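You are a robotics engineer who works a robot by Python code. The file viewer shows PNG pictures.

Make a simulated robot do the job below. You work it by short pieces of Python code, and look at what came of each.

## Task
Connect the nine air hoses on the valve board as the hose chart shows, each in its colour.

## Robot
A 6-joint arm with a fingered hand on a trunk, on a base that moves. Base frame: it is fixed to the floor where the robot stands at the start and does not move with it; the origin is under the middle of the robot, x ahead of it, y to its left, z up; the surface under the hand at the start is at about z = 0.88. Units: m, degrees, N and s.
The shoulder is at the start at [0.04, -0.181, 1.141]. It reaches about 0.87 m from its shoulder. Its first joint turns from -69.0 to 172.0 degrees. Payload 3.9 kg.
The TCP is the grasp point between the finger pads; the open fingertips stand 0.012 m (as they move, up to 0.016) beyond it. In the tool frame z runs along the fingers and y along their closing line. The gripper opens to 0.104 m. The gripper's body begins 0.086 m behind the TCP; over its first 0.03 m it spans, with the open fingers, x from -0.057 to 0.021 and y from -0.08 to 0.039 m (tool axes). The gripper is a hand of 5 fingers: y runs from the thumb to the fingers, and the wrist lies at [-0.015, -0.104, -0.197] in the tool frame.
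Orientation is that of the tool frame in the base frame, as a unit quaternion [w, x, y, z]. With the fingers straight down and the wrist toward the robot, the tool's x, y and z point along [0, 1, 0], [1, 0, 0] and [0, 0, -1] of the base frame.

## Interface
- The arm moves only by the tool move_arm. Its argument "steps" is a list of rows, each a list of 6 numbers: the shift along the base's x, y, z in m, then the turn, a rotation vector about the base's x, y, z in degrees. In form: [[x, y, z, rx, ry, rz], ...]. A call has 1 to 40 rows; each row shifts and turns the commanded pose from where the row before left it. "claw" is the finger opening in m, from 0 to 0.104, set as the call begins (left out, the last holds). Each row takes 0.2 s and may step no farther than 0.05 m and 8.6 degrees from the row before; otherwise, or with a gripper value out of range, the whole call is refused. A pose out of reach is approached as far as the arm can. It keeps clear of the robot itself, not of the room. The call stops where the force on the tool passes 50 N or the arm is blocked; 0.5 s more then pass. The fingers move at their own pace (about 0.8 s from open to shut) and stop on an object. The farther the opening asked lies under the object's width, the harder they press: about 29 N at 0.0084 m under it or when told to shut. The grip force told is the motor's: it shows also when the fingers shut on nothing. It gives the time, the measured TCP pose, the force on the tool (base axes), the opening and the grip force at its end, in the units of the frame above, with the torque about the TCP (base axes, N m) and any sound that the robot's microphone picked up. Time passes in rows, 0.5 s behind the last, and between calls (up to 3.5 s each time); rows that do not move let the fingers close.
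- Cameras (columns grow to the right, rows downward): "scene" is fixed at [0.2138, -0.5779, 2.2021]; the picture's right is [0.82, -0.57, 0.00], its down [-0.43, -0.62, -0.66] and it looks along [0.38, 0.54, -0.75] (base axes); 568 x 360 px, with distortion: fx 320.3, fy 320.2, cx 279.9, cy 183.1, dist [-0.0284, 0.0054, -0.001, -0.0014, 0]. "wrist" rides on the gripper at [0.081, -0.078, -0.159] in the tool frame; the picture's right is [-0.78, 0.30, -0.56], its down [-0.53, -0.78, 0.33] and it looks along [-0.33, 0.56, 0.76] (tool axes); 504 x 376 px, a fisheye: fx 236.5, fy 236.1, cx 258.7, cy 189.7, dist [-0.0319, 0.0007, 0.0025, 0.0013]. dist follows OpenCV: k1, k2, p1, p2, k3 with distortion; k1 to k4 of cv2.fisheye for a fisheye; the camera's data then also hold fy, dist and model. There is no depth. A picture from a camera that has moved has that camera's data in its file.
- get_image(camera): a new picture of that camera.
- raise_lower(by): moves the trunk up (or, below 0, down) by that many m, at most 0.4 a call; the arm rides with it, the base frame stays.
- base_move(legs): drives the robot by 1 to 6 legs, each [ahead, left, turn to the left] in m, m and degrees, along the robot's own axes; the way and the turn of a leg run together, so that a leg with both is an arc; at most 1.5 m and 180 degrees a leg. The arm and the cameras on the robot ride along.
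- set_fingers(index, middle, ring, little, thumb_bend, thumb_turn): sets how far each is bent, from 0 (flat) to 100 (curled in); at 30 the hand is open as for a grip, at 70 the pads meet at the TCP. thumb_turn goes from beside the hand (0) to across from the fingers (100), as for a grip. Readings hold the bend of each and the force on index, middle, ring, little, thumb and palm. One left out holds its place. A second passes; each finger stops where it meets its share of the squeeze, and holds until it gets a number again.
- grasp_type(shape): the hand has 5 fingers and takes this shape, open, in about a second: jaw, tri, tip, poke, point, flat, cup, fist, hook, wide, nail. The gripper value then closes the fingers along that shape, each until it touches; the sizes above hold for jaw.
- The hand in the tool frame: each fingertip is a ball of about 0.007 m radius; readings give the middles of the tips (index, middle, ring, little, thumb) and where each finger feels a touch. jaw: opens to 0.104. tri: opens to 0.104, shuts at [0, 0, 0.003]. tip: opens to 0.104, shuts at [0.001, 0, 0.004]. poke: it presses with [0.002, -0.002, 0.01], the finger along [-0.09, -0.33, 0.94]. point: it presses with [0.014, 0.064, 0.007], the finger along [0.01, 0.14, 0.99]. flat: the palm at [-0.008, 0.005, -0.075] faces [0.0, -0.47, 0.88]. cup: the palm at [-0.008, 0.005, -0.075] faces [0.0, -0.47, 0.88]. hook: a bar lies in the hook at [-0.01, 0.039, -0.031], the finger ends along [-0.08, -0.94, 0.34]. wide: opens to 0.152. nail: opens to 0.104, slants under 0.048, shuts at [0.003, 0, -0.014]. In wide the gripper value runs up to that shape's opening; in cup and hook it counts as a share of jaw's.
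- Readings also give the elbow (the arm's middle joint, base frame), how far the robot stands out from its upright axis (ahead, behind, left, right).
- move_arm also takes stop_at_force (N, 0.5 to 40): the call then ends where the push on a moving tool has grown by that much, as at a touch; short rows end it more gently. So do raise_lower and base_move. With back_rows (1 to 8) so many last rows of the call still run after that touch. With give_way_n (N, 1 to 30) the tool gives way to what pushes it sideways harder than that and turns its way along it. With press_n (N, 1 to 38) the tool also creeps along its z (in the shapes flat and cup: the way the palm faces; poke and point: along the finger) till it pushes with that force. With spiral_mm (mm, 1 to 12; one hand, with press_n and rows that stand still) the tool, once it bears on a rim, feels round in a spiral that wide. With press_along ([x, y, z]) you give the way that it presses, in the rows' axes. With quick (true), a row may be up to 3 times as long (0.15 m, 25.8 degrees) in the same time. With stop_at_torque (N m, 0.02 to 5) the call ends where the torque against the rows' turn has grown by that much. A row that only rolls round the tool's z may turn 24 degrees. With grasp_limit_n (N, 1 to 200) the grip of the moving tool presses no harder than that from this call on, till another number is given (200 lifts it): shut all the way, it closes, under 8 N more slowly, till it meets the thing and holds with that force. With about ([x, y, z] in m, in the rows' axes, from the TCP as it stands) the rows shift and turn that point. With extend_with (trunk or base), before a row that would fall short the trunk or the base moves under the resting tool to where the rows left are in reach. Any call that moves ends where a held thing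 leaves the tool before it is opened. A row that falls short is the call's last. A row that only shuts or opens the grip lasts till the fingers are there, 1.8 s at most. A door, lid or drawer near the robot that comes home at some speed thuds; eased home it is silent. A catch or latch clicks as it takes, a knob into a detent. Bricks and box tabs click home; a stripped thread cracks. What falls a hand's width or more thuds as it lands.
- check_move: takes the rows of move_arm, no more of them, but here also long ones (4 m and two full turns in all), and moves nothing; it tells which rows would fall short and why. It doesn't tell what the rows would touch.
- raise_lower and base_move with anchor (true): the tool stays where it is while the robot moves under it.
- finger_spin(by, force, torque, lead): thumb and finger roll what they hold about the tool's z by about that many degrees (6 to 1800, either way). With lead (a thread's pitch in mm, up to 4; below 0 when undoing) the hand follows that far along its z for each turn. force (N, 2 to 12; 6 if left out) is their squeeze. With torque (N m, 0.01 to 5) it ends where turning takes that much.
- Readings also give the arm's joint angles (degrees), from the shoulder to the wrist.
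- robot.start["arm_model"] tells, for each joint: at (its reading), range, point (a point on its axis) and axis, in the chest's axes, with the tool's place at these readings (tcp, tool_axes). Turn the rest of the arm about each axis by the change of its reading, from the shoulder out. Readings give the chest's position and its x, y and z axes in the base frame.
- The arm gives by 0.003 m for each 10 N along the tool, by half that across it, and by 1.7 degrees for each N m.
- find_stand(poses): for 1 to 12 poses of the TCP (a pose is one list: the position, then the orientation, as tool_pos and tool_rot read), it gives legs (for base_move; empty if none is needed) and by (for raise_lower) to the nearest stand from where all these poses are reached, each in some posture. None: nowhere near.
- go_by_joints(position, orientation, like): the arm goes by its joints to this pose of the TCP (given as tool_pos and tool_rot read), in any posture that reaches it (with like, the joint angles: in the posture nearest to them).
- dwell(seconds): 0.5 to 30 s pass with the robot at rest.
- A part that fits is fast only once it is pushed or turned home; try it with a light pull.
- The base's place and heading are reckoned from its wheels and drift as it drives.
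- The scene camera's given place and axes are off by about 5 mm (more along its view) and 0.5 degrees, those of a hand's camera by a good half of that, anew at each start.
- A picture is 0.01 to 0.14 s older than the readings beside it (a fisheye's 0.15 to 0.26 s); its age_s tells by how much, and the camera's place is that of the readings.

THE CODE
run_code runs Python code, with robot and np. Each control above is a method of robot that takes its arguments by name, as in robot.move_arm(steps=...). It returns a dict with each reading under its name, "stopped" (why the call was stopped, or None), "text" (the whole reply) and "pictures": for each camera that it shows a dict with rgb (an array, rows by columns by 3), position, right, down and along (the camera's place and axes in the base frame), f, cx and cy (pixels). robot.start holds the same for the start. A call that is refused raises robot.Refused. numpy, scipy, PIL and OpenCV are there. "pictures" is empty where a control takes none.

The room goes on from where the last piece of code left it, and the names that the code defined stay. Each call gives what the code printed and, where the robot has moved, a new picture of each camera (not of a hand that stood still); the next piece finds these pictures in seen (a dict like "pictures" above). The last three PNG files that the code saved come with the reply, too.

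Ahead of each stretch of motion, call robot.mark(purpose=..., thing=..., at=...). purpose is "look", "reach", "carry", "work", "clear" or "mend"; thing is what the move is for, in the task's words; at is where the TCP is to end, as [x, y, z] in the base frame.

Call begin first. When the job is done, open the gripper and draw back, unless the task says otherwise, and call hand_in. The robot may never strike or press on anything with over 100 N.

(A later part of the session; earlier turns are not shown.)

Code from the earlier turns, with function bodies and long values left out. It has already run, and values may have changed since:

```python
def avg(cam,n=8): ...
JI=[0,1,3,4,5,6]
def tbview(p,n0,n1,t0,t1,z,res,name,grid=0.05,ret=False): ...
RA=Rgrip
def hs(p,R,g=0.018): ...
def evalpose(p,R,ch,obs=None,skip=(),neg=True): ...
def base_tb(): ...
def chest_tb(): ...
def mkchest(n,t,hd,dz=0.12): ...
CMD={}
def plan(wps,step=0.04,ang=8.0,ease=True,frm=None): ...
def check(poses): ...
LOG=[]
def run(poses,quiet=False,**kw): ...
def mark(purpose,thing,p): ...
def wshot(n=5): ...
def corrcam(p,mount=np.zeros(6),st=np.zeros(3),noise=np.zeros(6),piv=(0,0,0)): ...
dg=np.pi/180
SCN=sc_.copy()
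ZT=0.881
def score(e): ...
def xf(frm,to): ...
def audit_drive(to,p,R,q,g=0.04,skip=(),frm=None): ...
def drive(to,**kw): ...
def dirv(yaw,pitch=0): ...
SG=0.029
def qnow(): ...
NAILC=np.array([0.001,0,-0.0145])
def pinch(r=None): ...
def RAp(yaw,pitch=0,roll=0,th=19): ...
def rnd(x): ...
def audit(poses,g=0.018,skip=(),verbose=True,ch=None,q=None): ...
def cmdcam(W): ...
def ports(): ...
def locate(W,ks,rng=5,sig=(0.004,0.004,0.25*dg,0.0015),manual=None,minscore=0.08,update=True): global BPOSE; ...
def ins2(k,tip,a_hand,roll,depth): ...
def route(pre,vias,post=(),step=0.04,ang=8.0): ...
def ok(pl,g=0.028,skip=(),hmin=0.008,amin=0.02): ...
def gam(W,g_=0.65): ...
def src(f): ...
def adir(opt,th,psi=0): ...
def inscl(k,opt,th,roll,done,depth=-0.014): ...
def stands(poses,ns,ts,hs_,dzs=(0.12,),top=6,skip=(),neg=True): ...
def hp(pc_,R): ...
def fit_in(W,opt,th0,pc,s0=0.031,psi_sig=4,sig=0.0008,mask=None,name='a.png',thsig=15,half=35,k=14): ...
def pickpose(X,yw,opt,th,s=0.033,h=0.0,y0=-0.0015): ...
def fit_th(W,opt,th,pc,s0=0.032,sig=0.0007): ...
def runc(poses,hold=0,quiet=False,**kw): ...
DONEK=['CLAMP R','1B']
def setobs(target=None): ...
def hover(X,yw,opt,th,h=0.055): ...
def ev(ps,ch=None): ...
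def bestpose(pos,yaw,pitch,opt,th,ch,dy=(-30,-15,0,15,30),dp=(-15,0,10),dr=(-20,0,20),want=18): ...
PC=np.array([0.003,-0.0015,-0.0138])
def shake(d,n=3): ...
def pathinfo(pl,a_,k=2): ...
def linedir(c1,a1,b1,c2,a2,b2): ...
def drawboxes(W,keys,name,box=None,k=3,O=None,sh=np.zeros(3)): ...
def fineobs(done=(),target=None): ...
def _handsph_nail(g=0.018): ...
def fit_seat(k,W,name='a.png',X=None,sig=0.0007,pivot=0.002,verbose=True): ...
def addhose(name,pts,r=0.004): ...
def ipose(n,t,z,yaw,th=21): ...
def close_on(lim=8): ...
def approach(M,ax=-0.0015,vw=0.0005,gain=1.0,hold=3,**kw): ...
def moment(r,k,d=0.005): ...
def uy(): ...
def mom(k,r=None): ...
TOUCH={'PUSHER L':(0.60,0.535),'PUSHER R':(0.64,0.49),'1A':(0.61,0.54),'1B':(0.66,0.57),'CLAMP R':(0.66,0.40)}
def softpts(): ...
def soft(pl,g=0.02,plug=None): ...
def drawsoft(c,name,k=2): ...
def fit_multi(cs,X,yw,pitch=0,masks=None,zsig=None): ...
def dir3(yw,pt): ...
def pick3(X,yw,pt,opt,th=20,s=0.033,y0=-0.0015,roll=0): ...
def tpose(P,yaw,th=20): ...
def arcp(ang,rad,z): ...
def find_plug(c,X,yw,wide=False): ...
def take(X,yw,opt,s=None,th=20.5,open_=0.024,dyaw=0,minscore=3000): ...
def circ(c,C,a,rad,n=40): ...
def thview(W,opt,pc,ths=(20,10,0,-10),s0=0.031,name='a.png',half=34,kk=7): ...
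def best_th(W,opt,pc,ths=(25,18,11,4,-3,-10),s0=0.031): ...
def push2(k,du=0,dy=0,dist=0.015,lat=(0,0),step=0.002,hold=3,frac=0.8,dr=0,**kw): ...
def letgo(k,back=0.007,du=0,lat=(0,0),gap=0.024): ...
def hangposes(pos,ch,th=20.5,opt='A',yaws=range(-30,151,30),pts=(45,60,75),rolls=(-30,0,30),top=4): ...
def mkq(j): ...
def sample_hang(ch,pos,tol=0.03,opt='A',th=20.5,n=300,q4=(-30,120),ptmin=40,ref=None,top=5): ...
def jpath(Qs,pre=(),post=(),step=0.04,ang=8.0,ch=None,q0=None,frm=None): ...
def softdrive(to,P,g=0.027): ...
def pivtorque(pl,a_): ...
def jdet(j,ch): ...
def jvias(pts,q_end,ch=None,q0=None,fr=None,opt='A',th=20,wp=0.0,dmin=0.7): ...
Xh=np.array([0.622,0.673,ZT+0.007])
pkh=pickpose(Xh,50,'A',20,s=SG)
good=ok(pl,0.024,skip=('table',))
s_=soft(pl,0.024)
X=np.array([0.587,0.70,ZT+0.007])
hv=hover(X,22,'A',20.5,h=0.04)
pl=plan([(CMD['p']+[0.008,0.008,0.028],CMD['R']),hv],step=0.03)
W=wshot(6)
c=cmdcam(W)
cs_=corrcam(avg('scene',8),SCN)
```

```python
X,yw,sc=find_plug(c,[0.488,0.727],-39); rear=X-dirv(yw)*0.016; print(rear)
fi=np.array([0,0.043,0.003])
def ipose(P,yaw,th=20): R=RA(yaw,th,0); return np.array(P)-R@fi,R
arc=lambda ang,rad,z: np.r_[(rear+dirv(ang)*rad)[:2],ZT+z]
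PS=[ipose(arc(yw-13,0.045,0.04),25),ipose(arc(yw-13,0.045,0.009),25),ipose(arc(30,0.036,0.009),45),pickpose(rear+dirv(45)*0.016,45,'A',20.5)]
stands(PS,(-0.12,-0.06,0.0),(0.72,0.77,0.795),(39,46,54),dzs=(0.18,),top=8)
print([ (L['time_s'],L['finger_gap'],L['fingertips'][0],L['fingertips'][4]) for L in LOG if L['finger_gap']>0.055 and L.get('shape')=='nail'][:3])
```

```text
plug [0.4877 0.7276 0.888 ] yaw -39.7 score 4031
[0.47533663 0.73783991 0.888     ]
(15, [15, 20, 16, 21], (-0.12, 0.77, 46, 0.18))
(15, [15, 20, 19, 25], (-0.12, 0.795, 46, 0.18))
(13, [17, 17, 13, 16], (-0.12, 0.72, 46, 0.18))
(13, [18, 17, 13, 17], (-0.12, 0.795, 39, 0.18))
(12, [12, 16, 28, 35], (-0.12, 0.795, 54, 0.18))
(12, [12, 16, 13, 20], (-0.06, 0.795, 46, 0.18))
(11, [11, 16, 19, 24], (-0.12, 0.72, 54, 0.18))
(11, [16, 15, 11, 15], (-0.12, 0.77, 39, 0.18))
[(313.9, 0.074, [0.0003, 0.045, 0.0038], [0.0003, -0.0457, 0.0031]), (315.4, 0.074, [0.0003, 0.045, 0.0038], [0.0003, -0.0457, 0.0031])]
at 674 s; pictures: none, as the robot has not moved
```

```python
S3=(-0.11,0.79,45); audit_drive(S3,CMD['p'],CMD['R'],qnow(),0.024)
fi=np.array([0.0003,0.045,0.0038])
mark('mend','unfold the black plug from its hose',PS[1][0])
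r=drive(S3); ch=chest_tb()
P0=ipose(arc(yw-13,0.045,0.035),28); ev([P0])
pl=plan([P0]); 
if ok(pl,0.074,skip=('table',)):
    r=run(pl,claw=0.074,hold=3); W=wshot(5); c=locate(W,['P','2A','3A','4A','4B','STOP R','CLAMP L'],rng=12,sig=(0.01,0.01,0.6*dg,0.0015)); setobs()
    tbview(gam(c,0.6),0.42,0.58,0.64,0.80,ZT+0.006,0.0002,'a.png',grid=0.02); X,yw,sc=find_plug(c,X,yw)
```

```text
drive [-0.106  0.126  5.6  ] arm (0.11618633243502476, 'table', 4, np.float64(0.0)) hand (0.03959324788446162, 'table', 0, np.float64(0.14)) max n 0.052
t 676.0 stop: None | tcp [0.4207 0.7734 0.9147] err mm None None | F [-0.6 -0.3 -0.2] gap 0.0246 grip 0.1 ff [0.0, 0.0, 0.0, 0.1, 0.1, 0.0]
base [-0.1095  0.7907 45.    ]
14 ([1, 22, 106, -20, -100, 110], (0.138, 'cardface', 7)) (0.045, 'table', 0)
rows 3 ikerr 0.000 jump 6 margin (14, 0, [-1, 13, 109, -29, -101, 107]) arm (0.124, 'cardface', 7, 0) hand (0.126, 'cardface', 20, 0) end [1, 22, 106, -20, -100, 110]
t 677.4 stop: None | tcp [0.4819 0.7372 0.9181] err mm [ 1.8 -3.9 -1.4] [-0.2  0.2 -0.1] | F [-0.5 -0.3 -0.2] gap 0.075 grip 0.0 ff [0.0, 0.1, 0.0, 0.1, 0.1, 0.0]
    {'mean force': [0.12, 0.04, 0.29]}
board [ 8.169e-01  6.418e-01  5.583e-01 -1.000e-04] shift mm [ 3.6 -1.1  0.3] res px {'P': 0.2, '4B': 0.1, 'STOP R': 0.2, 'CLAMP L': 0.0}
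plug [0.4883 0.7278 0.888 ] yaw -40.0 score 4062
at 677 s; pictures: scene, wrist, a.png
```

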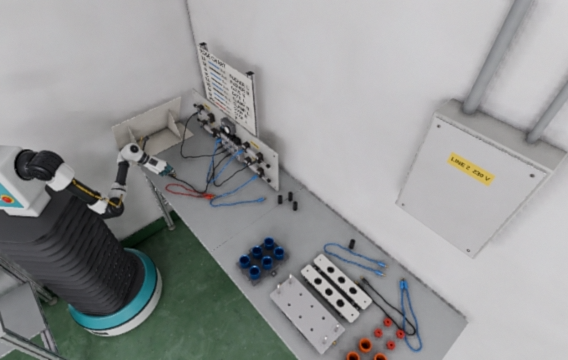

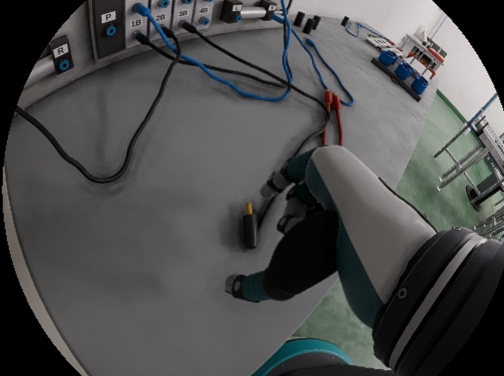

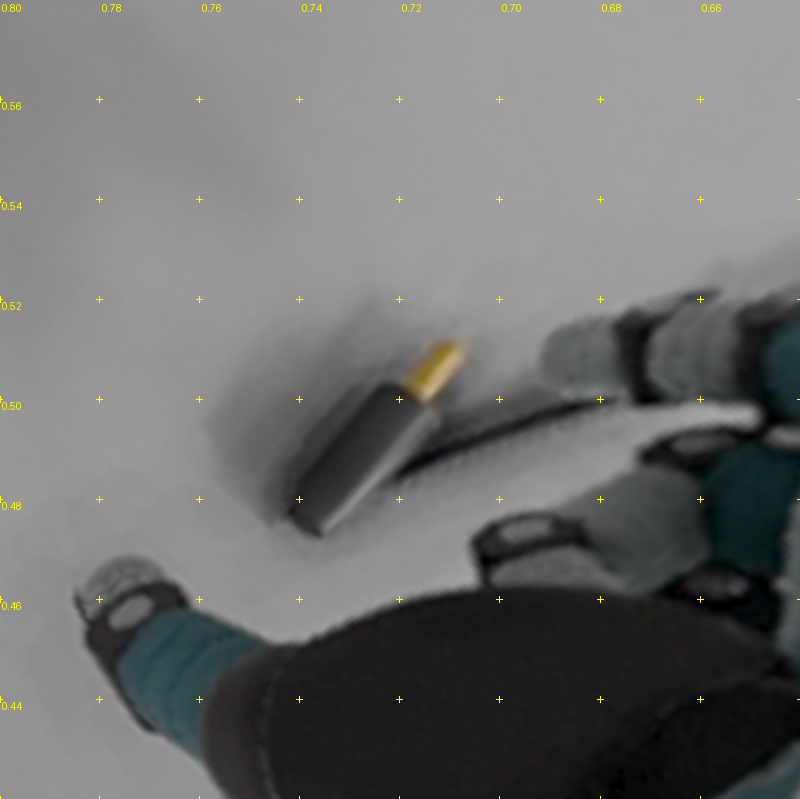

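```python
W_=wshot(4); c_=cmdcam(W_)
X,yw,sc=find_plug(c_,np.array([0.4883,0.7278,ZT+0.007]),-40)
tbview(gam(c_,0.6),0.40,0.62,0.60,0.84,ZT+0.005,0.0003,'b.png',grid=0.02)
from PIL import Image
Image.fromarray(np.clip(W_['rgb'],0,255).astype(np.uint8)).resize((1008,752),Image.LANCZOS).save('a.png')
S=avg('scene',3)
Image.fromarray(np.clip(S['rgb'],0,255).astype(np.uint8)).resize((1136,720),Image.LANCZOS).save('c.png')
```

```text
plug [0.4885 0.7277 0.888 ] yaw -39.7 score 4007
at 677 s; pictures: b.png, a.png, c.png
```

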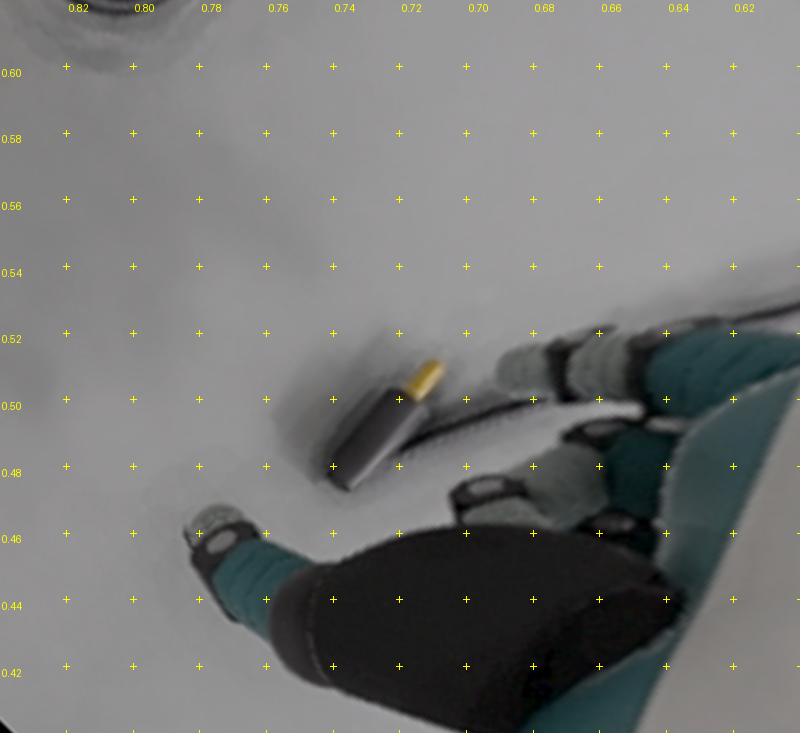

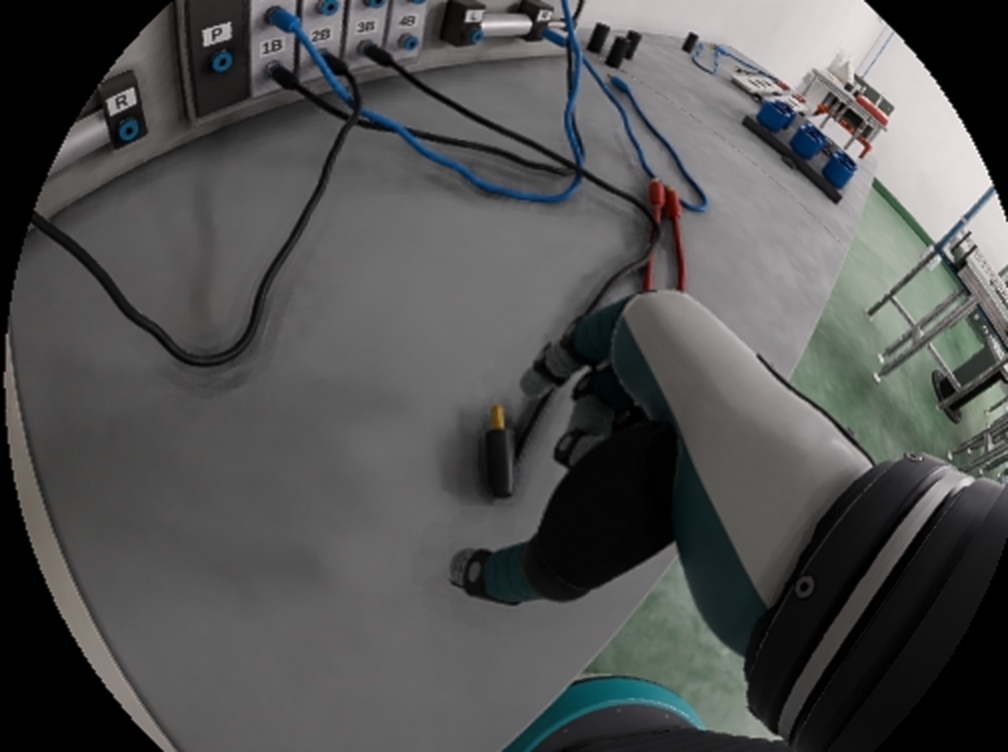

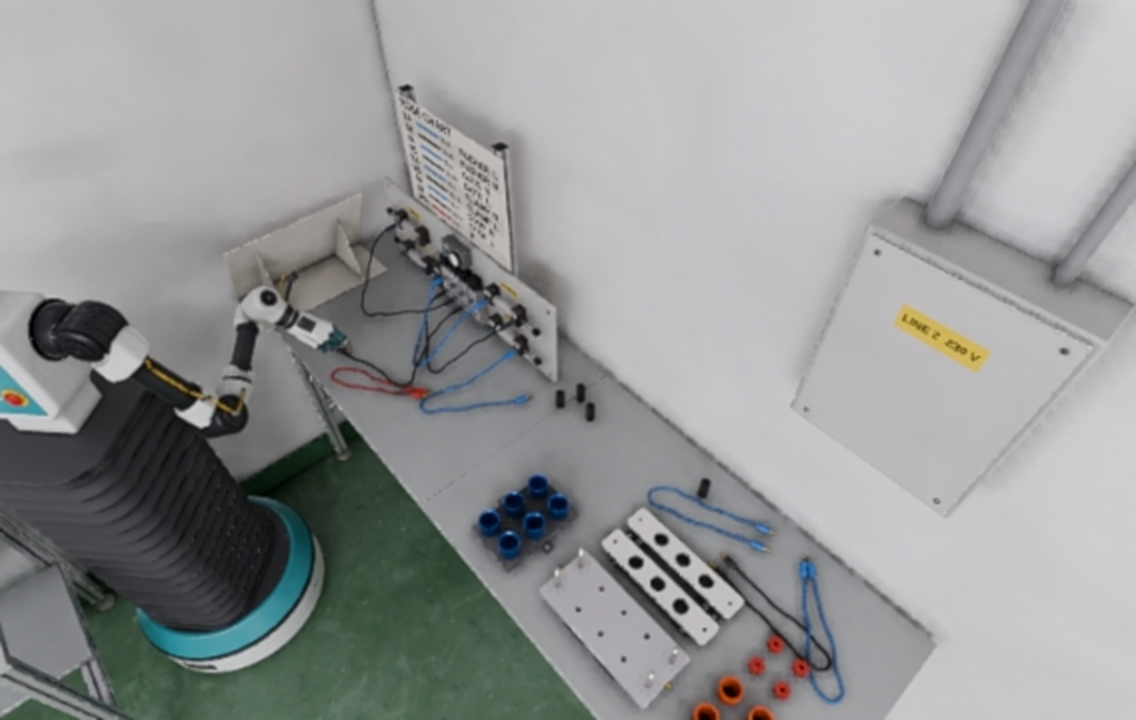

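```python
rear=X-dirv(yw)*0.016
print(rear, (CMD['p']+CMD['R']@fi).round(4))
p0=ipose(arc(yw-13,0.045,0.009),28)
pl=plan([p0],step=0.014)
print(ok(pl,0.075,skip=('table',),hmin=0.002))
sw=[ipose(arc(a,r_,0.009),hy) for a,r_,hy in [(-35,0.041,30),(-15,0.038,34),(8,0.036,40),(30,0.036,45)]]
pl2=plan(sw,step=0.012,frm=p0)
audit(pl+pl2,0.075,('table',)); print(check(pl+pl2))
```

```text
[0.47614539 0.73792226 0.888     ] [0.5031 0.7009 0.9156]
rows 3 ikerr 0.000 jump 2 margin (16, 0, [0, 21, 105, -20, -99, 110]) arm (0.142, 'cardface', 7, 0) hand (0.148, 'cardfoot', 5, 2) end [0, 20, 102, -21, -96, 111]
True
rows 9 ikerr 0.000 jump 3 margin (16, 0, [0, 21, 105, -20, -99, 110]) arm (0.137, 'cardrib', 7, 5) hand (0.116, 'cardfoot', 5, 8) end [-1, 17, 105, -21, -87, 98]
['every row is in reach']
at 677 s; pictures: scene, wrist
```

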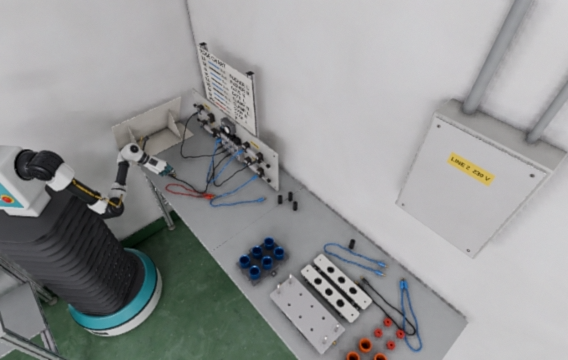

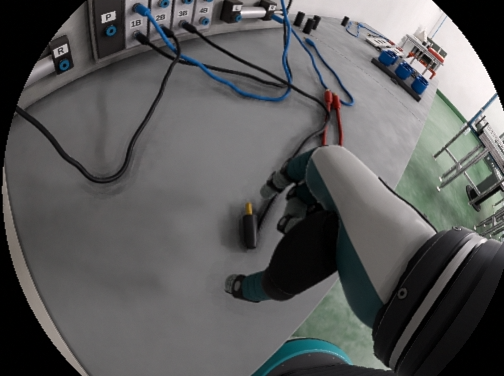

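```python
mark('work','black hose for CLAMP L (turn its plug out of the fold)',sw[-1][0])
r=run(pl,hold=1)
W_=wshot(3); c_=cmdcam(W_)
X1,yw1,sc=find_plug(c_,X,yw)
tbview(gam(c_,0.6),0.42,0.56,0.64,0.80,ZT+0.005,0.0002,'b.png',grid=0.02)
```

```text
t 678.2 stop: None | tcp [0.4816 0.7409 0.8925] err mm [ 0.7 -0.2 -1. ] [-0.3  0.2  0. ] | F [-0.2  0.1  0.1] gap 0.075 grip 0.1 ff [0.1, 0.1, 0.0, 0.0, 0.5, 0.0]
    {'touch': [None, None, None, None, [-0.006, -0.0489, 0.0108]]}
plug [0.4879 0.7278 0.888 ] yaw -39.2 score 3825
at 678 s; pictures: scene, wrist, b.png
```

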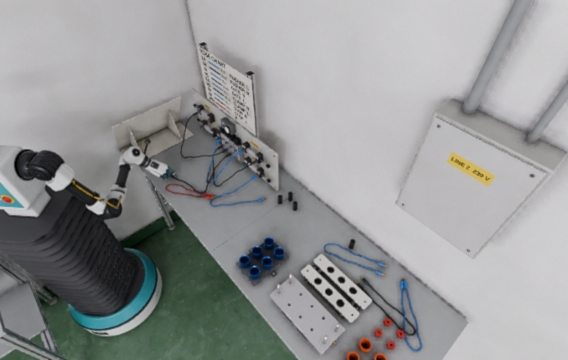

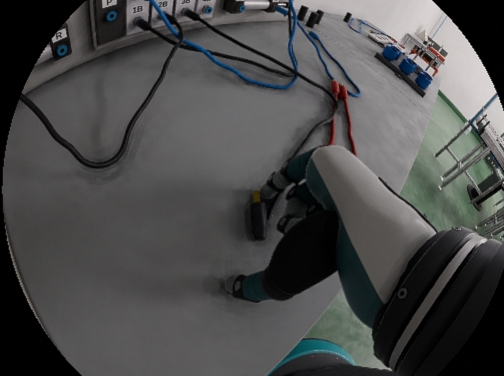

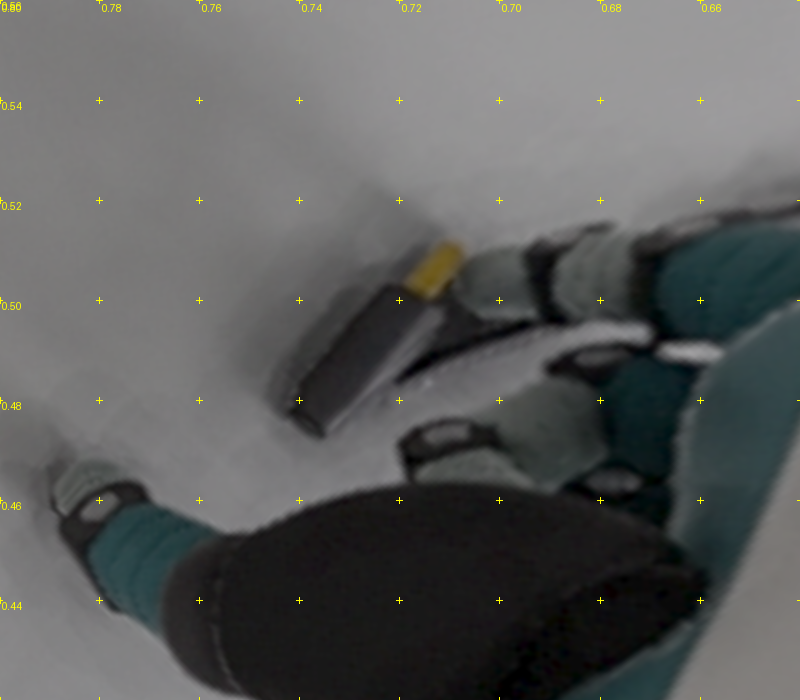

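```python
sw=[ipose(arc(a,r_,0.0105),hy) for a,r_,hy in [(-35,0.041,30),(-15,0.038,34),(8,0.036,40),(30,0.036,45)]]
pl2=plan(sw,step=0.011)
r=run(pl2,hold=3)
W_=wshot(4); c_=cmdcam(W_)
X1,yw1,sc=find_plug(c_,rear+dirv(45)*0.016,45,wide=True)
tbview(gam(c_,0.6),0.42,0.58,0.66,0.84,ZT+0.005,0.0002,'b.png',grid=0.02)
```

```text
t 680.2 stop: None | tcp [0.4741 0.787  0.8942] err mm [-0.3  0.4 -0.8] [0.1 0.2 0. ] | F [ 1.1  0.1 -0.4] gap 0.075 grip 0.0 ff [0.1, 0.0, 0.0, 0.0, 0.1, 0.0]
    {'mean force': [0.09, 0.04, 0.04]}
plug [0.4872 0.7523 0.888 ] yaw 57.1 score 4419
at 680 s; pictures: scene, wrist, b.png
```

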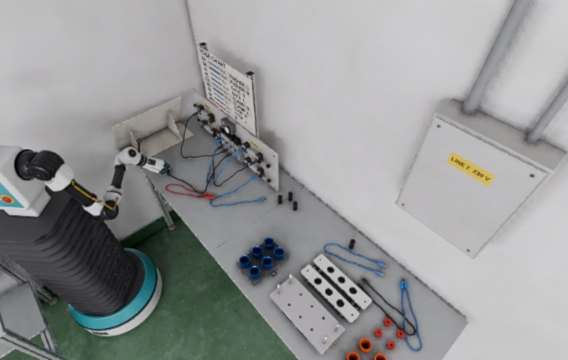

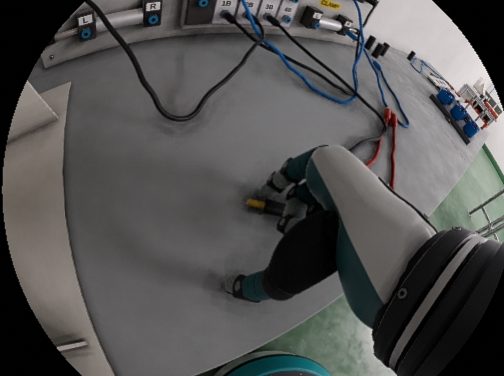

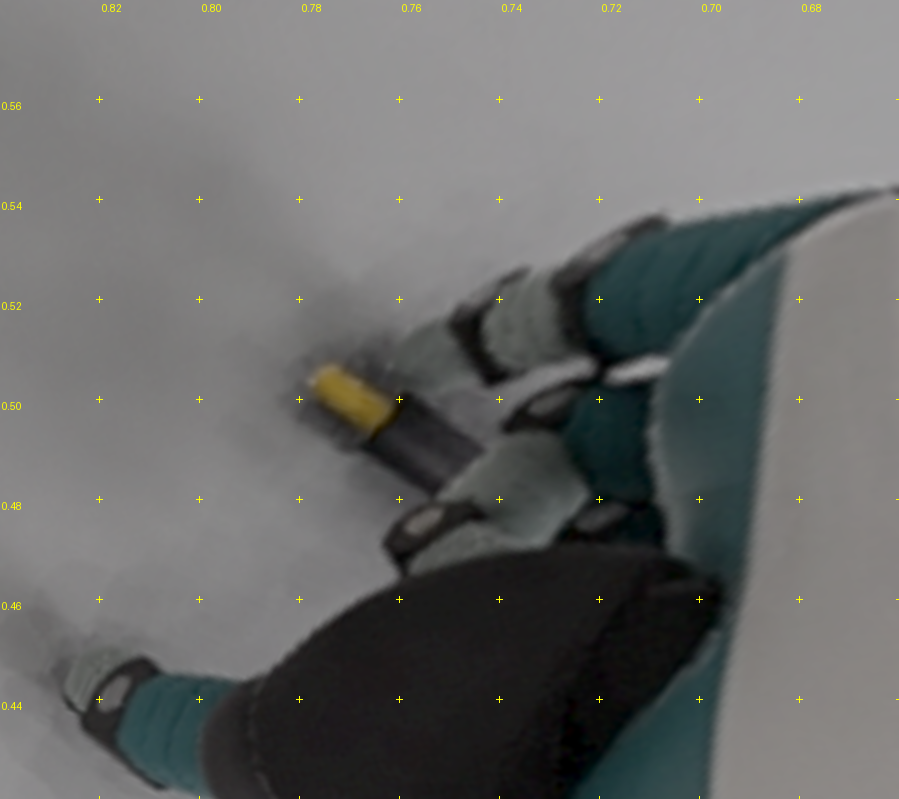

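```python
X,yw=X1,yw1
pk=pickpose(X,yw,'A',21,s=0.034)
ev([pk])
pl=plan([(CMD['p']+[0.002,-0.002,0.02],CMD['R']),(pk[0]+[0,0,0.028],pk[1])],step=0.02,ang=7)
print(ok(pl,0.05,skip=('table',),hmin=0.003)); print(len(pl))
```

```text
30 ([-11, 30, 106, -8, -73, 98], (0.112, 'table', 7)) (-0.0, 'table', 0)
rows 5 ikerr 0.000 jump 6 margin (18, 0, [-1, 17, 106, -21, -89, 97]) arm (0.137, 'cardface', 7, 0) hand (0.117, 'cardface', 20, 0) end [-11, 33, 111, -5, -77, 98]
True
5
at 680 s; pictures: scene, wrist
```

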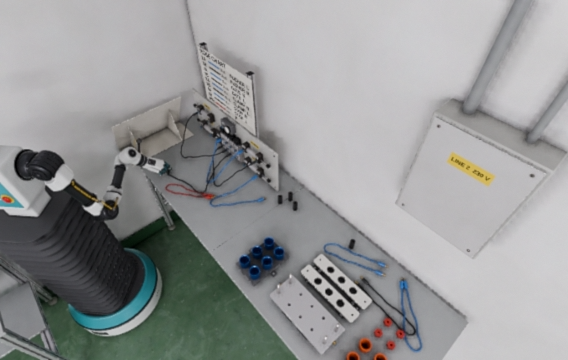

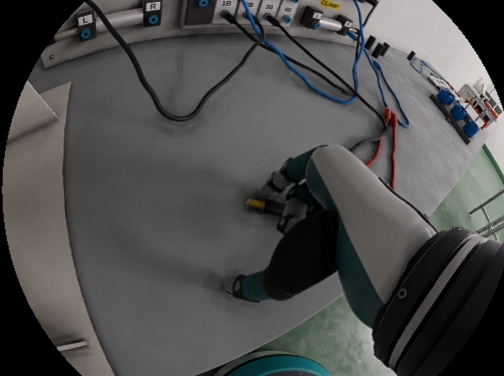

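```python
mark('reach','black hose plug for CLAMP L',pk[0])
r=run(pl,hold=0)
W_=wshot(4); c_=cmdcam(W_)
X,yw,sc=find_plug(c_,X,yw,wide=True)
tbview(gam(c_,0.6),0.42,0.58,0.66,0.84,ZT+0.005,0.0002,'b.png',grid=0.02)
```

```text
t 681.7 stop: None | tcp [0.4872 0.7517 0.9015] err mm [-0.8  0.8 -0.6] [-0.   0.1 -0.1] | F [ 0.7  0.3 -0.2] gap 0.075 grip 0.0 ff [0.1, 0.1, 0.0, 0.1, 0.0, 0.1]
plug [0.4877 0.7537 0.888 ] yaw 56.6 score 5787
at 682 s; pictures: scene, wrist, b.png
```

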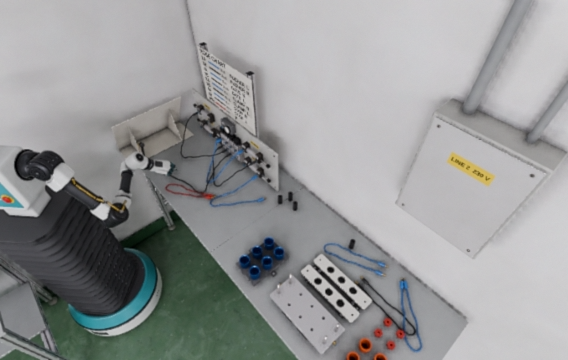

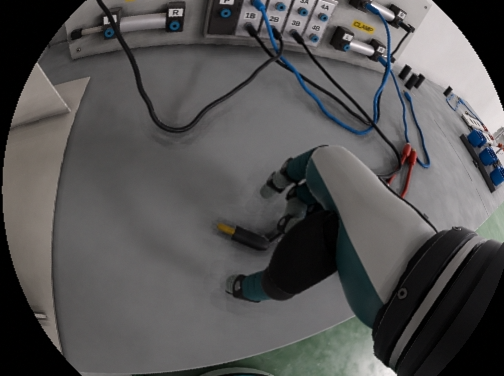

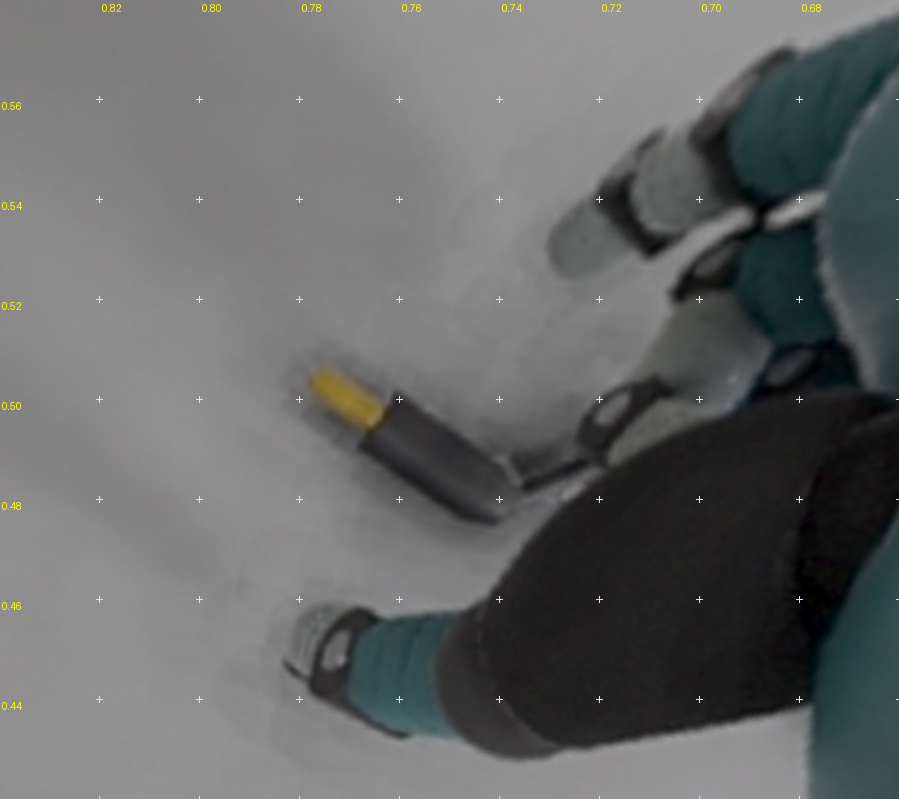

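```python
r=take(X,yw,'A',s=0.033,th=21)
if r: print(r['touch'])
```

```text
rows 3 ikerr 0.000 jump 2 margin (30, 2, [-10, 29, 106, -8, -74, 98]) arm (0.193, 'cardrib', 7, 2) hand (0.151, 'cardrib', 20, 2) end [-10, 29, 106, -8, -74, 98]
t 683.5 stop: None | tcp [0.4884 0.7536 0.8784] err mm [-0.7  0.5  0.3] [-0.1  0.1 -0. ] | F [ 0.9 -0.6 -0.2] gap 0.0234 grip 0.0 ff [0.1, 0.0, 0.0, 0.0, 0.0, 0.0]
    {'mean force': [0.01, 0.06, -0.02]}
plug [0.4875 0.7533 0.888 ] yaw 57.6 score 5467
t 684.8 stop: None | tcp [0.4883 0.7534 0.874 ] err mm None None | F [-0.4 -0.1  2.1] gap 0.024 grip 0.0 ff [0.0, 0.0, 0.1, 0.0, 1.8, 0.0]
    {'mean force': [0.2, 0.04, 0.27], 'touch': [None, None, None, None, [-0.0027, -0.0221, -0.0065]]}
pinch z 0.8879
t 687.3 stop: None | tcp [0.4896 0.7515 0.8734] err mm [ 1.3 -1.9 -0.6] [-0.  -0.3  0.1] | F [ 0.1 -0.   3. ] gap 0.0077 grip 7.7 ff [8.9, 0.1, 0.1, 0.1, 7.3, 0.0]
    {'mean force': [-0.25, -0.2, 3.81], 'touch': [[0.0031, 0.0069, -0.0122], None, None, None, [0.0033, -0.0076, -0.0144]]}
[[0.0031, 0.0069, -0.0122], None, None, None, [0.0033, -0.0076, -0.0144]]
at 687 s; pictures: scene, wrist, b.png
```

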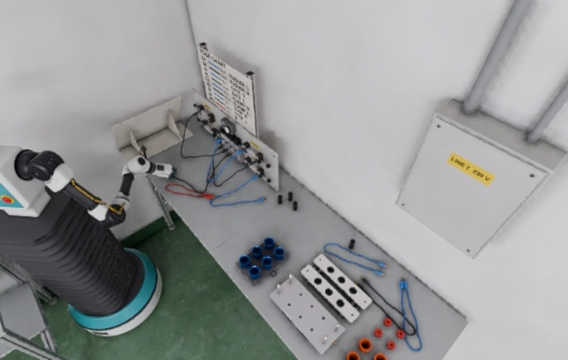

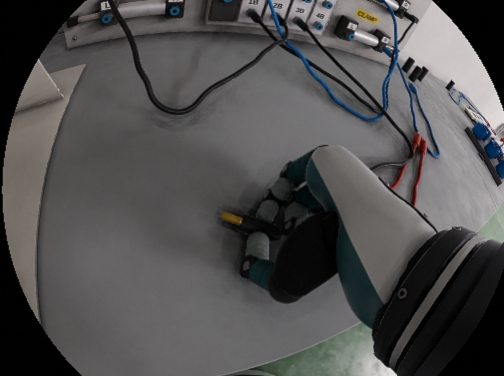

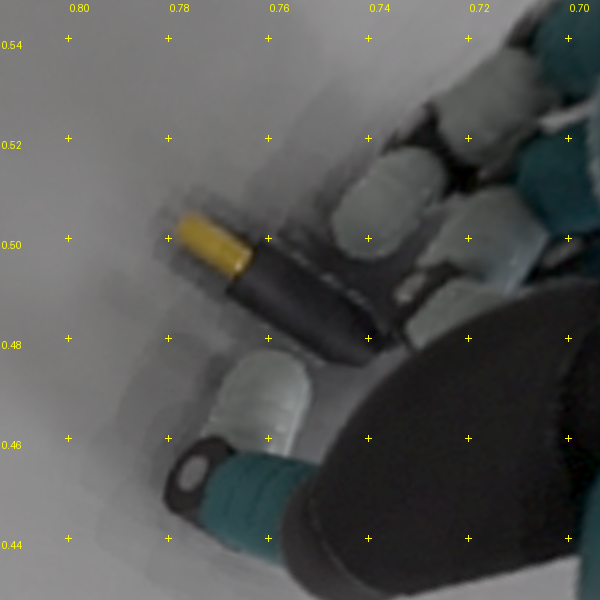

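```python
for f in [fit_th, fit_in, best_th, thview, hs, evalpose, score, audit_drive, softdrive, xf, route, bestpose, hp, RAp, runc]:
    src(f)
print({k:np.array(v).round(3).tolist() for k,v in TOUCH.items()})
```

```text
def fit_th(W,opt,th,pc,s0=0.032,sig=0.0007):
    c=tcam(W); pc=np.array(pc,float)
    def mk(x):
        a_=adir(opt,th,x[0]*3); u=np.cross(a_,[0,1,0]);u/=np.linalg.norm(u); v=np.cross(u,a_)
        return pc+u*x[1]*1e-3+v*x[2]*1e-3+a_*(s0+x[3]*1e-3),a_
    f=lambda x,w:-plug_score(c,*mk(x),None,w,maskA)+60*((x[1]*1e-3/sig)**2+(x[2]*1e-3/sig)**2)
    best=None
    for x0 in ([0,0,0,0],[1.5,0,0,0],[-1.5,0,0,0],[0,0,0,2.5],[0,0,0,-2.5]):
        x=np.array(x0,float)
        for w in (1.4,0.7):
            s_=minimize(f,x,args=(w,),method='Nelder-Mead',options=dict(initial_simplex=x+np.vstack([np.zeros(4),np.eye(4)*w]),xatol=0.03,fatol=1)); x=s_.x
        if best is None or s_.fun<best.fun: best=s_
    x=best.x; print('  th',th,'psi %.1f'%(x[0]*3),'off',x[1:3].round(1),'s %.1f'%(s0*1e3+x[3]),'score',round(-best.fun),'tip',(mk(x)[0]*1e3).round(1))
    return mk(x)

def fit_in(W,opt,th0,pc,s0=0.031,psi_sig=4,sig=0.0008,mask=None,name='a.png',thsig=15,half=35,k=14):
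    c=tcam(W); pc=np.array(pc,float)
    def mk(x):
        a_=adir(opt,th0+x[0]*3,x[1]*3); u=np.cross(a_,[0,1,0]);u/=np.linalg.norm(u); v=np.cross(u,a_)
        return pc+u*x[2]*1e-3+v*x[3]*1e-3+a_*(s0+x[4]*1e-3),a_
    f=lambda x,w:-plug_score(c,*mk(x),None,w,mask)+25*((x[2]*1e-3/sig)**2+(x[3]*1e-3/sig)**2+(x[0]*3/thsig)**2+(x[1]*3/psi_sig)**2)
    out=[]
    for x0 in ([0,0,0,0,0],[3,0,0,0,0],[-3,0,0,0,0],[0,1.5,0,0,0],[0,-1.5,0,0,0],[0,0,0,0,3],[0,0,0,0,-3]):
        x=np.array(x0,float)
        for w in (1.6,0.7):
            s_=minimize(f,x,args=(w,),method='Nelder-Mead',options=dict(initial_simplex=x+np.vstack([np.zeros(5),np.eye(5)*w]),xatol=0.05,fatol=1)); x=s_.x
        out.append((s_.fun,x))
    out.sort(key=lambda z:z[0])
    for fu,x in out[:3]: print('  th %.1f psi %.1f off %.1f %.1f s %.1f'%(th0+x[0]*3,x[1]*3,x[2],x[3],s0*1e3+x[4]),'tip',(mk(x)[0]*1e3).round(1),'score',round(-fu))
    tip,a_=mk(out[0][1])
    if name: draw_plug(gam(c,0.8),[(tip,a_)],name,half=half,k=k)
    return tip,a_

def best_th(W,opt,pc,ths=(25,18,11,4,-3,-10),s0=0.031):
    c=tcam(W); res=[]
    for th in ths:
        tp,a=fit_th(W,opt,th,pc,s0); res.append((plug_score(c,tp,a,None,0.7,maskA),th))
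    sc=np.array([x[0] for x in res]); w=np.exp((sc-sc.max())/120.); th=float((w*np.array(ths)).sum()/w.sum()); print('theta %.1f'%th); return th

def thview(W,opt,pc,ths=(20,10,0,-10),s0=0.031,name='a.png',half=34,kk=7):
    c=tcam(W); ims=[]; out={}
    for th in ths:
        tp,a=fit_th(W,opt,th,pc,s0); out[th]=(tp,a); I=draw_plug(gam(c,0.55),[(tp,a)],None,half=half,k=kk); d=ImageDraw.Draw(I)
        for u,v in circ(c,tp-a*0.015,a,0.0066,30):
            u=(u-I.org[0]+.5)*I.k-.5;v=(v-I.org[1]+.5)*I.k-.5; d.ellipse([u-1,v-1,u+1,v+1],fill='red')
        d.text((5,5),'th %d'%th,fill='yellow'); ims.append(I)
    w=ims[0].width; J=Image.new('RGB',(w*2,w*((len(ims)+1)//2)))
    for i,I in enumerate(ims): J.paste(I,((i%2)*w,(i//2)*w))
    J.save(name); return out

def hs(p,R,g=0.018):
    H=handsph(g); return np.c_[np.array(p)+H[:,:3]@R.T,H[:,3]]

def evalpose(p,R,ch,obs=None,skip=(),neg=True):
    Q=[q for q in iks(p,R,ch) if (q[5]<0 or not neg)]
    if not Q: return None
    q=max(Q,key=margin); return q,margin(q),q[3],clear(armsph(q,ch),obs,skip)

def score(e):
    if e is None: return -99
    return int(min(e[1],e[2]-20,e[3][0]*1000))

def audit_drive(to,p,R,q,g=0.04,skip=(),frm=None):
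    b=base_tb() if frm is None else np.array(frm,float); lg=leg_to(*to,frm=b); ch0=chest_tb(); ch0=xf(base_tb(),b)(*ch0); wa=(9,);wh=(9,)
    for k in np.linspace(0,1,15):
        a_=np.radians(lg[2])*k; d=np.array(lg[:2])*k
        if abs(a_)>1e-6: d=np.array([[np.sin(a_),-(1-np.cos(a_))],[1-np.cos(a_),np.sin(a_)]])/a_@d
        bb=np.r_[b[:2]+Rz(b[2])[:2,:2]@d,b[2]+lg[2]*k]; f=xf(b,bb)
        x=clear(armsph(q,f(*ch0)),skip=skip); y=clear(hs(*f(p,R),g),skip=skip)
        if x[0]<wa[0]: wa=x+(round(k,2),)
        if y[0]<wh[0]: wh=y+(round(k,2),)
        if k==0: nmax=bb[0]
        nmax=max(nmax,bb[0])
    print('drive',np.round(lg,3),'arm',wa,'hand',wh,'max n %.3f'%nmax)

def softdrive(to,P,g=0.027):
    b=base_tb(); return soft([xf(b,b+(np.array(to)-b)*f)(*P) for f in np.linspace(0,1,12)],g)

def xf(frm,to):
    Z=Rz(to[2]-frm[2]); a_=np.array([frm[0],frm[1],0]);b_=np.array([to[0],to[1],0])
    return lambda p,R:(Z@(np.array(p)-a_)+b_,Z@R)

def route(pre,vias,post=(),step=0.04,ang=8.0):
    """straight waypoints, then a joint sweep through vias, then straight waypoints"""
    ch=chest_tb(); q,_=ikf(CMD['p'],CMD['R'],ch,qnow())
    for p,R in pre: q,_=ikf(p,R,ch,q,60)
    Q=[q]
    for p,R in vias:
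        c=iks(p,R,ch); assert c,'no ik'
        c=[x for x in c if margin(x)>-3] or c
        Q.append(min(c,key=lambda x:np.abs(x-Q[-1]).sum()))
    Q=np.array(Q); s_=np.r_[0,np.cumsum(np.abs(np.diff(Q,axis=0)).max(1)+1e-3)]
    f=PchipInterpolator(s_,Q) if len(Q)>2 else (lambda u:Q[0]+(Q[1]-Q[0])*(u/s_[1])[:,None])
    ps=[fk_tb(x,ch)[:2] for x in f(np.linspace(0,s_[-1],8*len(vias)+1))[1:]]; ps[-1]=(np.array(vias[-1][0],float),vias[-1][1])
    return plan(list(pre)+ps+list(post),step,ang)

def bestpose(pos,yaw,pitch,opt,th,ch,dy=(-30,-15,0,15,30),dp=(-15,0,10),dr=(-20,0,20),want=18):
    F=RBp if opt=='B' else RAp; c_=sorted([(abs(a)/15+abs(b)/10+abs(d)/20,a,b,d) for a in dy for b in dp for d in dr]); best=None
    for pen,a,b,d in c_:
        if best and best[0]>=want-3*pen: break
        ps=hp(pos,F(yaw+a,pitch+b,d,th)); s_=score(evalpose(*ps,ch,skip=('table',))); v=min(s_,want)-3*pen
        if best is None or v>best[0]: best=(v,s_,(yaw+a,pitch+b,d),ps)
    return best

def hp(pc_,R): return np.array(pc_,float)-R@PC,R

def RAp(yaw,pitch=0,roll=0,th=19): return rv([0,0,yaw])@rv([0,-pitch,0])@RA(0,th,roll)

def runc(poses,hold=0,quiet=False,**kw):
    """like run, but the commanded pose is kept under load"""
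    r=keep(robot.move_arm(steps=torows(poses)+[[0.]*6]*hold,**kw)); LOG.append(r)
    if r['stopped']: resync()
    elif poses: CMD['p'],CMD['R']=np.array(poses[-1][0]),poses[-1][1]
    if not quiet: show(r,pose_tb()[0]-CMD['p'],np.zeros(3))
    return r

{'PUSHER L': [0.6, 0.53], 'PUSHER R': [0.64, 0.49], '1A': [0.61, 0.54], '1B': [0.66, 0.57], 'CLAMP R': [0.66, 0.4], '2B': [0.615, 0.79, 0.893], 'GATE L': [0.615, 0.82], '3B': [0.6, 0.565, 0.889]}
at 687 s; pictures: none, as the robot has not moved
```

```python
k='CLAMP L'; setobs(k)
for th in (8,14,20,26,32):
    print(th,[(ro,)+tuple(rnd(inscl(k,'A',th,ro,DONEK))[:3]) for ro in (45,50,55,60,65)])
S2=(0.045,0.77,39)
print(chest_tb()[0])
for S_ in (S2,(0.05,0.76,36),(0.07,0.73,29)):
  for dz in (0.12,0.17):
    ch=mkchest(*S_,dz); print(S_,dz)
    ev([(CMD['p']+[0,0,0.03],CMD['R']),hp([0.5,0.6,0.95],RAp(20,0,20,21)),hp([0.6,0.46,0.99],RAp(0,0,50,21)),ins2(k,NAILC+adir('A',21)*0.033,adir('A',21),55,0.015)],ch)
```

```text
8 [(45, -0.027, 'board', 20), (50, -0.028, 'board', 20), (55, -0.028, 'board', 20), (60, -0.028, 'board', 20), (65, -0.028, 'board', 20)]
14 [(45, -0.01, 'board', 20), (50, -0.01, 'board', 20), (55, -0.01, 'board', 20), (60, -0.01, 'board', 20), (65, -0.019, 'cap PUSHER R', 20)]
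20 [(45, -0.002, 'hose PUSHER L', 18), (50, 0.007, 'hose PUSHER L', 18), (55, 0.002, 'cap PUSHER R', 20), (60, -0.007, 'cap PUSHER R', 20), (65, -0.016, 'cap PUSHER R', 20)]
26 [(45, -0.002, 'hose PUSHER L', 18), (50, 0.006, 'hose PUSHER L', 18), (55, 0.011, 'cap PUSHER R', 20), (60, 0.005, 'cap PUSHER R', 20), (65, 0.001, 'cap PUSHER R', 20)]
32 [(45, 0.002, 'hose PUSHER L', 18), (50, 0.008, 'hose PUSHER L', 18), (55, 0.015, 'hose PUSHER L', 18), (60, 0.02, 'plug PUSHER R', 20), (65, 0.01, 'plug PUSHER R', 20)]
[-0.12913671  0.76861241  1.3135    ]
(0.045, 0.77, 39) 0.12
-5 ([-13, -6, 133, -33, -85, 69], (0.14, 'table', 5)) (0.029, 'table', 0)
-99 None (0.055, 'table', 1)
-99 None (0.081, 'table', 1)
22 ([18, 66, 54, 75, -72, 109], (0.022, 'hose PUSHER R', 6)) (0.004, 'cap PUSHER R', 20)
(0.045, 0.77, 39) 0.17
-3 ([-18, -5, 123, -33, -76, 76], (0.142, 'table', 7)) (0.029, 'table', 0)
-99 None (0.055, 'table', 1)
-99 None (0.081, 'table', 1)
-13 ([56, 53, 6, 48, -66, 82], (0.029, 'hose PUSHER R', 6)) (0.004, 'cap PUSHER R', 20)
(0.05, 0.76, 36) 0.12
-13 ([-10, -14, 130, -38, -81, 62], (0.143, 'table', 5)) (0.029, 'table', 0)
-99 None (0.055, 'table', 1)
-99 None (0.081, 'table', 1)
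21 ([25, 60, 56, 67, -76, 110], (0.022, 'hose PUSHER R', 6)) (0.004, 'cap PUSHER R', 20)
(0.05, 0.76, 36) 0.17
-10 ([-15, -12, 121, -37, -73, 71], (0.144, 'table', 7)) (0.029, 'table', 0)
6 ([-39, 61, 138, 20, -89, 159], (0.198, 'table', 7)) (0.055, 'table', 1)
-99 None (0.081, 'table', 1)
-18 ([62, 49, 2, 43, -64, 81], (0.03, 'hose PUSHER R', 6)) (0.004, 'cap PUSHER R', 20)
(0.07, 0.73, 29) 0.12
-34 ([-8, -35, 124, -49, -68, 50], (0.15, 'table', 7)) (0.029, 'table', 0)
-3 ([-7, 14, 140, -8, -118, 108], (0.127, 'table', 3)) (0.055, 'table', 1)
-99 None (0.081, 'table', 1)
21 ([32, 48, 63, 54, -82, 114], (0.021, 'hose PUSHER R', 6)) (0.004, 'cap PUSHER R', 20)
(0.07, 0.73, 29) 0.17
-27 ([-13, -29, 116, -47, -63, 60], (0.147, 'table', 7)) (0.029, 'table', 0)
8 ([-12, 11, 132, -11, -107, 108], (0.163, 'table', 4)) (0.055, 'table', 1)
-99 None (0.081, 'table', 1)
22 ([35, 43, 50, 49, -76, 106], (0.023, 'hose PUSHER R', 6)) (0.004, 'cap PUSHER R', 20)
at 687 s; pictures: none, as the robot has not moved
```

```python
for S_,dz in (((0.045,0.77,39),0.12),((0.07,0.73,29),0.17),((0.06,0.72,36),0.15),((0.07,0.68,36),0.17),((0.07,0.66,42),0.17)):
    ch=mkchest(*S_,dz); print(S_,dz)
    out=[]
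    for P,ro in (([0.55,0.46,0.888],0),([0.6,0.46,0.93],15),([0.65,0.46,0.95],30),([0.69,0.46,0.96],45),([0.73,0.465,0.95],52),([0.77,0.472,0.938],52),([0.795,0.472,0.938],52)):
        e=evalpose(*hp(P,RAp(0,0,ro,24)),ch,skip=('table',)); out.append((score(e),None if e is None else e[0][JI].round().astype(int).tolist()))
    print('  ',out)
for th in (21,25,28,32):
    p,R=hp([0.55,0.46,ZT+0.007],RA(0,th,0)); H=hs(p,R,0.008); z=H[:,2]-H[:,3]-ZT; print(th,np.argsort(z)[:6],np.sort(z)[:6].round(4))
```

```text
(0.045, 0.77, 39) 0.12
   [(-99, None), (-99, None), (-99, None), (-99, None), (-99, None), (34, [-32, 94, 74, 111, -38, 122]), (32, [4, 71, 66, 79, -63, 121])]
(0.07, 0.73, 29) 0.17
   [(17, [-16, 24, 109, -20, -97, 131]), (19, [-15, 45, 114, 12, -96, 144]), (19, [-17, 62, 110, 39, -78, 153]), (25, [-14, 68, 100, 58, -63, 147]), (39, [2, 57, 86, 60, -69, 133]), (41, [18, 47, 71, 51, -74, 122]), (33, [27, 43, 61, 47, -75, 115])]
(0.06, 0.72, 36) 0.15
   [(11, [-25, 37, 117, -7, -104, 146]), (-99, None), (-99, None), (-99, None), (-99, None), (38, [0, 64, 80, 67, -64, 133]), (31, [13, 57, 70, 61, -70, 126])]
(0.07, 0.68, 36) 0.17
   [(12, [-18, 23, 111, -21, -103, 136]), (16, [-22, 48, 119, 15, -99, 156]), (-99, None), (-99, None), (21, [-18, 72, 95, 66, -53, 150]), (35, [3, 56, 82, 57, -67, 136]), (31, [13, 51, 73, 53, -70, 129])]
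(0.07, 0.66, 42) 0.17
   [(8, [-23, 27, 115, -16, -106, 145]), (-99, None), (-99, None), (-99, None), (-99, None), (23, [-17, 71, 88, 68, -51, 149]), (30, [-4, 63, 80, 64, -60, 140])]
21 [0 4 1 5 8 9] [-0.0002  0.0002  0.0035  0.0053  0.01    0.0114]
25 [ 0  4  1  5 13  8] [-0.0002  0.0001  0.0033  0.005   0.0085  0.0086]
28 [ 0  4  1  5 13  9] [-0.0003  0.      0.0031  0.0048  0.0056  0.0066]
32 [ 0  4 13  1  9  5] [-0.0004 -0.0001  0.0018  0.0029  0.0038  0.0044]
at 687 s; pictures: none, as the robot has not moved
```

```python
S3=(0.07,0.73,29)
pc=pinch(); P0=CMD['p']+CMD['R']@pc; print(P0.round(4))
R1=RA(57.6,28,0)
pl=plan([(P0-R1@pc,R1)],ang=3.5,ease=False)
w1=hp(P0+[0,0,0.024],R1); w2=hp([0.47,0.665,0.93],RAp(20,0,0,28))
pl2=plan([w1,w2],step=0.03,ang=7,frm=pl[-1])
a_=audit(pl+pl2,0.008,('table',)); print(check(pl+pl2))
audit_drive(S3,*w2,a_['q'],g=0.008); E=xf(base_tb(),S3)(*w2); print((E[0]+E[1]@PC).round(3)); softdrive(S3,w2,0.008)
```

```text
[0.4883 0.7502 0.887 ]
rows 10 ikerr 0.000 jump 6 margin (18, 9, [-15, 35, 113, -11, -97, 133]) arm (0.2, 'cardface', 7, 6) hand (0.159, 'cardrib', 20, 0) end [-15, 35, 113, -11, -97, 133]
['every row is in reach']
drive [  0.107  -0.157 -16.   ] arm (0.1291802944906068, 'table', 7, np.float64(0.5)) hand (0.04170711795578575, 'table', 0, np.float64(0.5)) max n 0.070
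[0.592 0.449 0.93 ]
soft {}
at 687 s; pictures: scene, wrist
```

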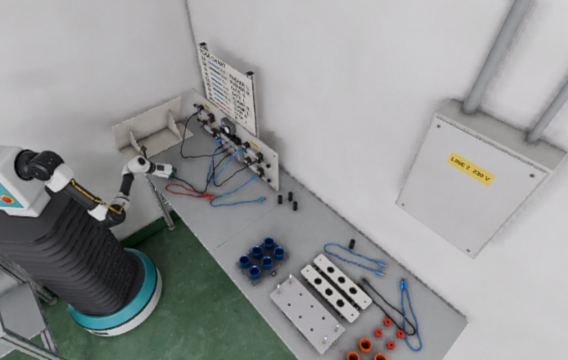

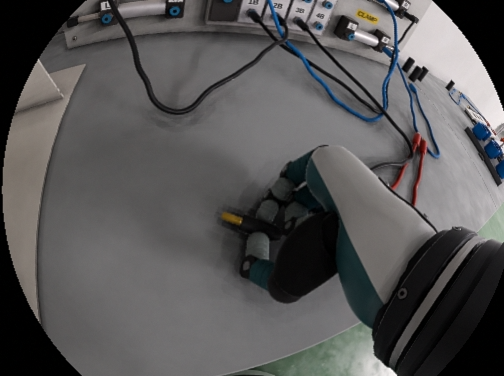

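```python
mark('carry','black hose plug to CLAMP L',ports()[k])
r=run(pl,press_n=3,press_along=[0,0,-1]); print(r['touch'])
pl2=plan([hp(P0+[0,0,0.024],R1)],step=0.012,ease=False)
r=run(pl2); 
pl3=plan([w2],step=0.03,ang=7)
r=run(pl3,claw=0,grasp_limit_n=18); print(r['touch'])
W_=wshot(4); o=thview(W_,'A',pinch(),ths=(32,25,18,10),s0=0.033)
```

```text
t 688.1 stop: None | tcp [0.4882 0.7536 0.8735] err mm [-2.2  0.7 -0.2] [-0.2 -0.   0.1] | F [-0.2 -0.2  2.4] gap 0.0075 grip 7.7 ff [8.1, 0.1, 0.1, 0.0, 6.9, 0.1]
    {'touch': [[0.0027, 0.0067, -0.0124], None, None, None, [0.0031, -0.0079, -0.0152]]}
[[0.0027, 0.0067, -0.0124], None, None, None, [0.0031, -0.0079, -0.0152]]
t 689.3 stop: None | tcp [0.4939 0.7525 0.8964] err mm [ 2.2 -0.2 -1. ] [0.1 0.3 0.1] | F [-0.4  0.1 -0.2] gap 0.0089 grip 3.8 ff [3.6, 0.0, 0.2, 0.0, 3.5, 0.0]
    {'touch': [[0.0027, 0.0062, -0.0139], None, None, None, [0.0022, -0.0073, -0.015]]}
t 691.7 stop: None | tcp [0.4748 0.6635 0.9163] err mm [ 0.7 -1.4 -0.1] [-0.2  0.  -0.1] | F [-0.4  0.3 -0.6] gap 0.0068 grip 7.8 ff [7.3, 0.0, 0.1, 0.0, 7.6, 0.0]
    {'touch': [[0.0033, 0.0044, -0.0139], None, None, None, [0.0026, -0.008, -0.016]]}
[[0.0033, 0.0044, -0.0139], None, None, None, [0.0026, -0.008, -0.016]]
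  th 32 psi 1.2 off [ 0.4 -0.8] s 31.7 score 5807 tip [29.7 -1.9  2.2]
  th 25 psi -2.6 off [ 0.4 -0.5] s 31.9 score 5952 tip [31.7 -3.7 -1.1]
  th 18 psi -5.6 off [ 0.4 -0.5] s 31.0 score 6109 tip [32.1 -5.3 -5. ]
  th 10 psi -8.0 off [ 0.8 -0.8] s 31.5 score 6206 tip [33.5 -7.  -8.8]
at 692 s; pictures: scene, wrist, a.png
```

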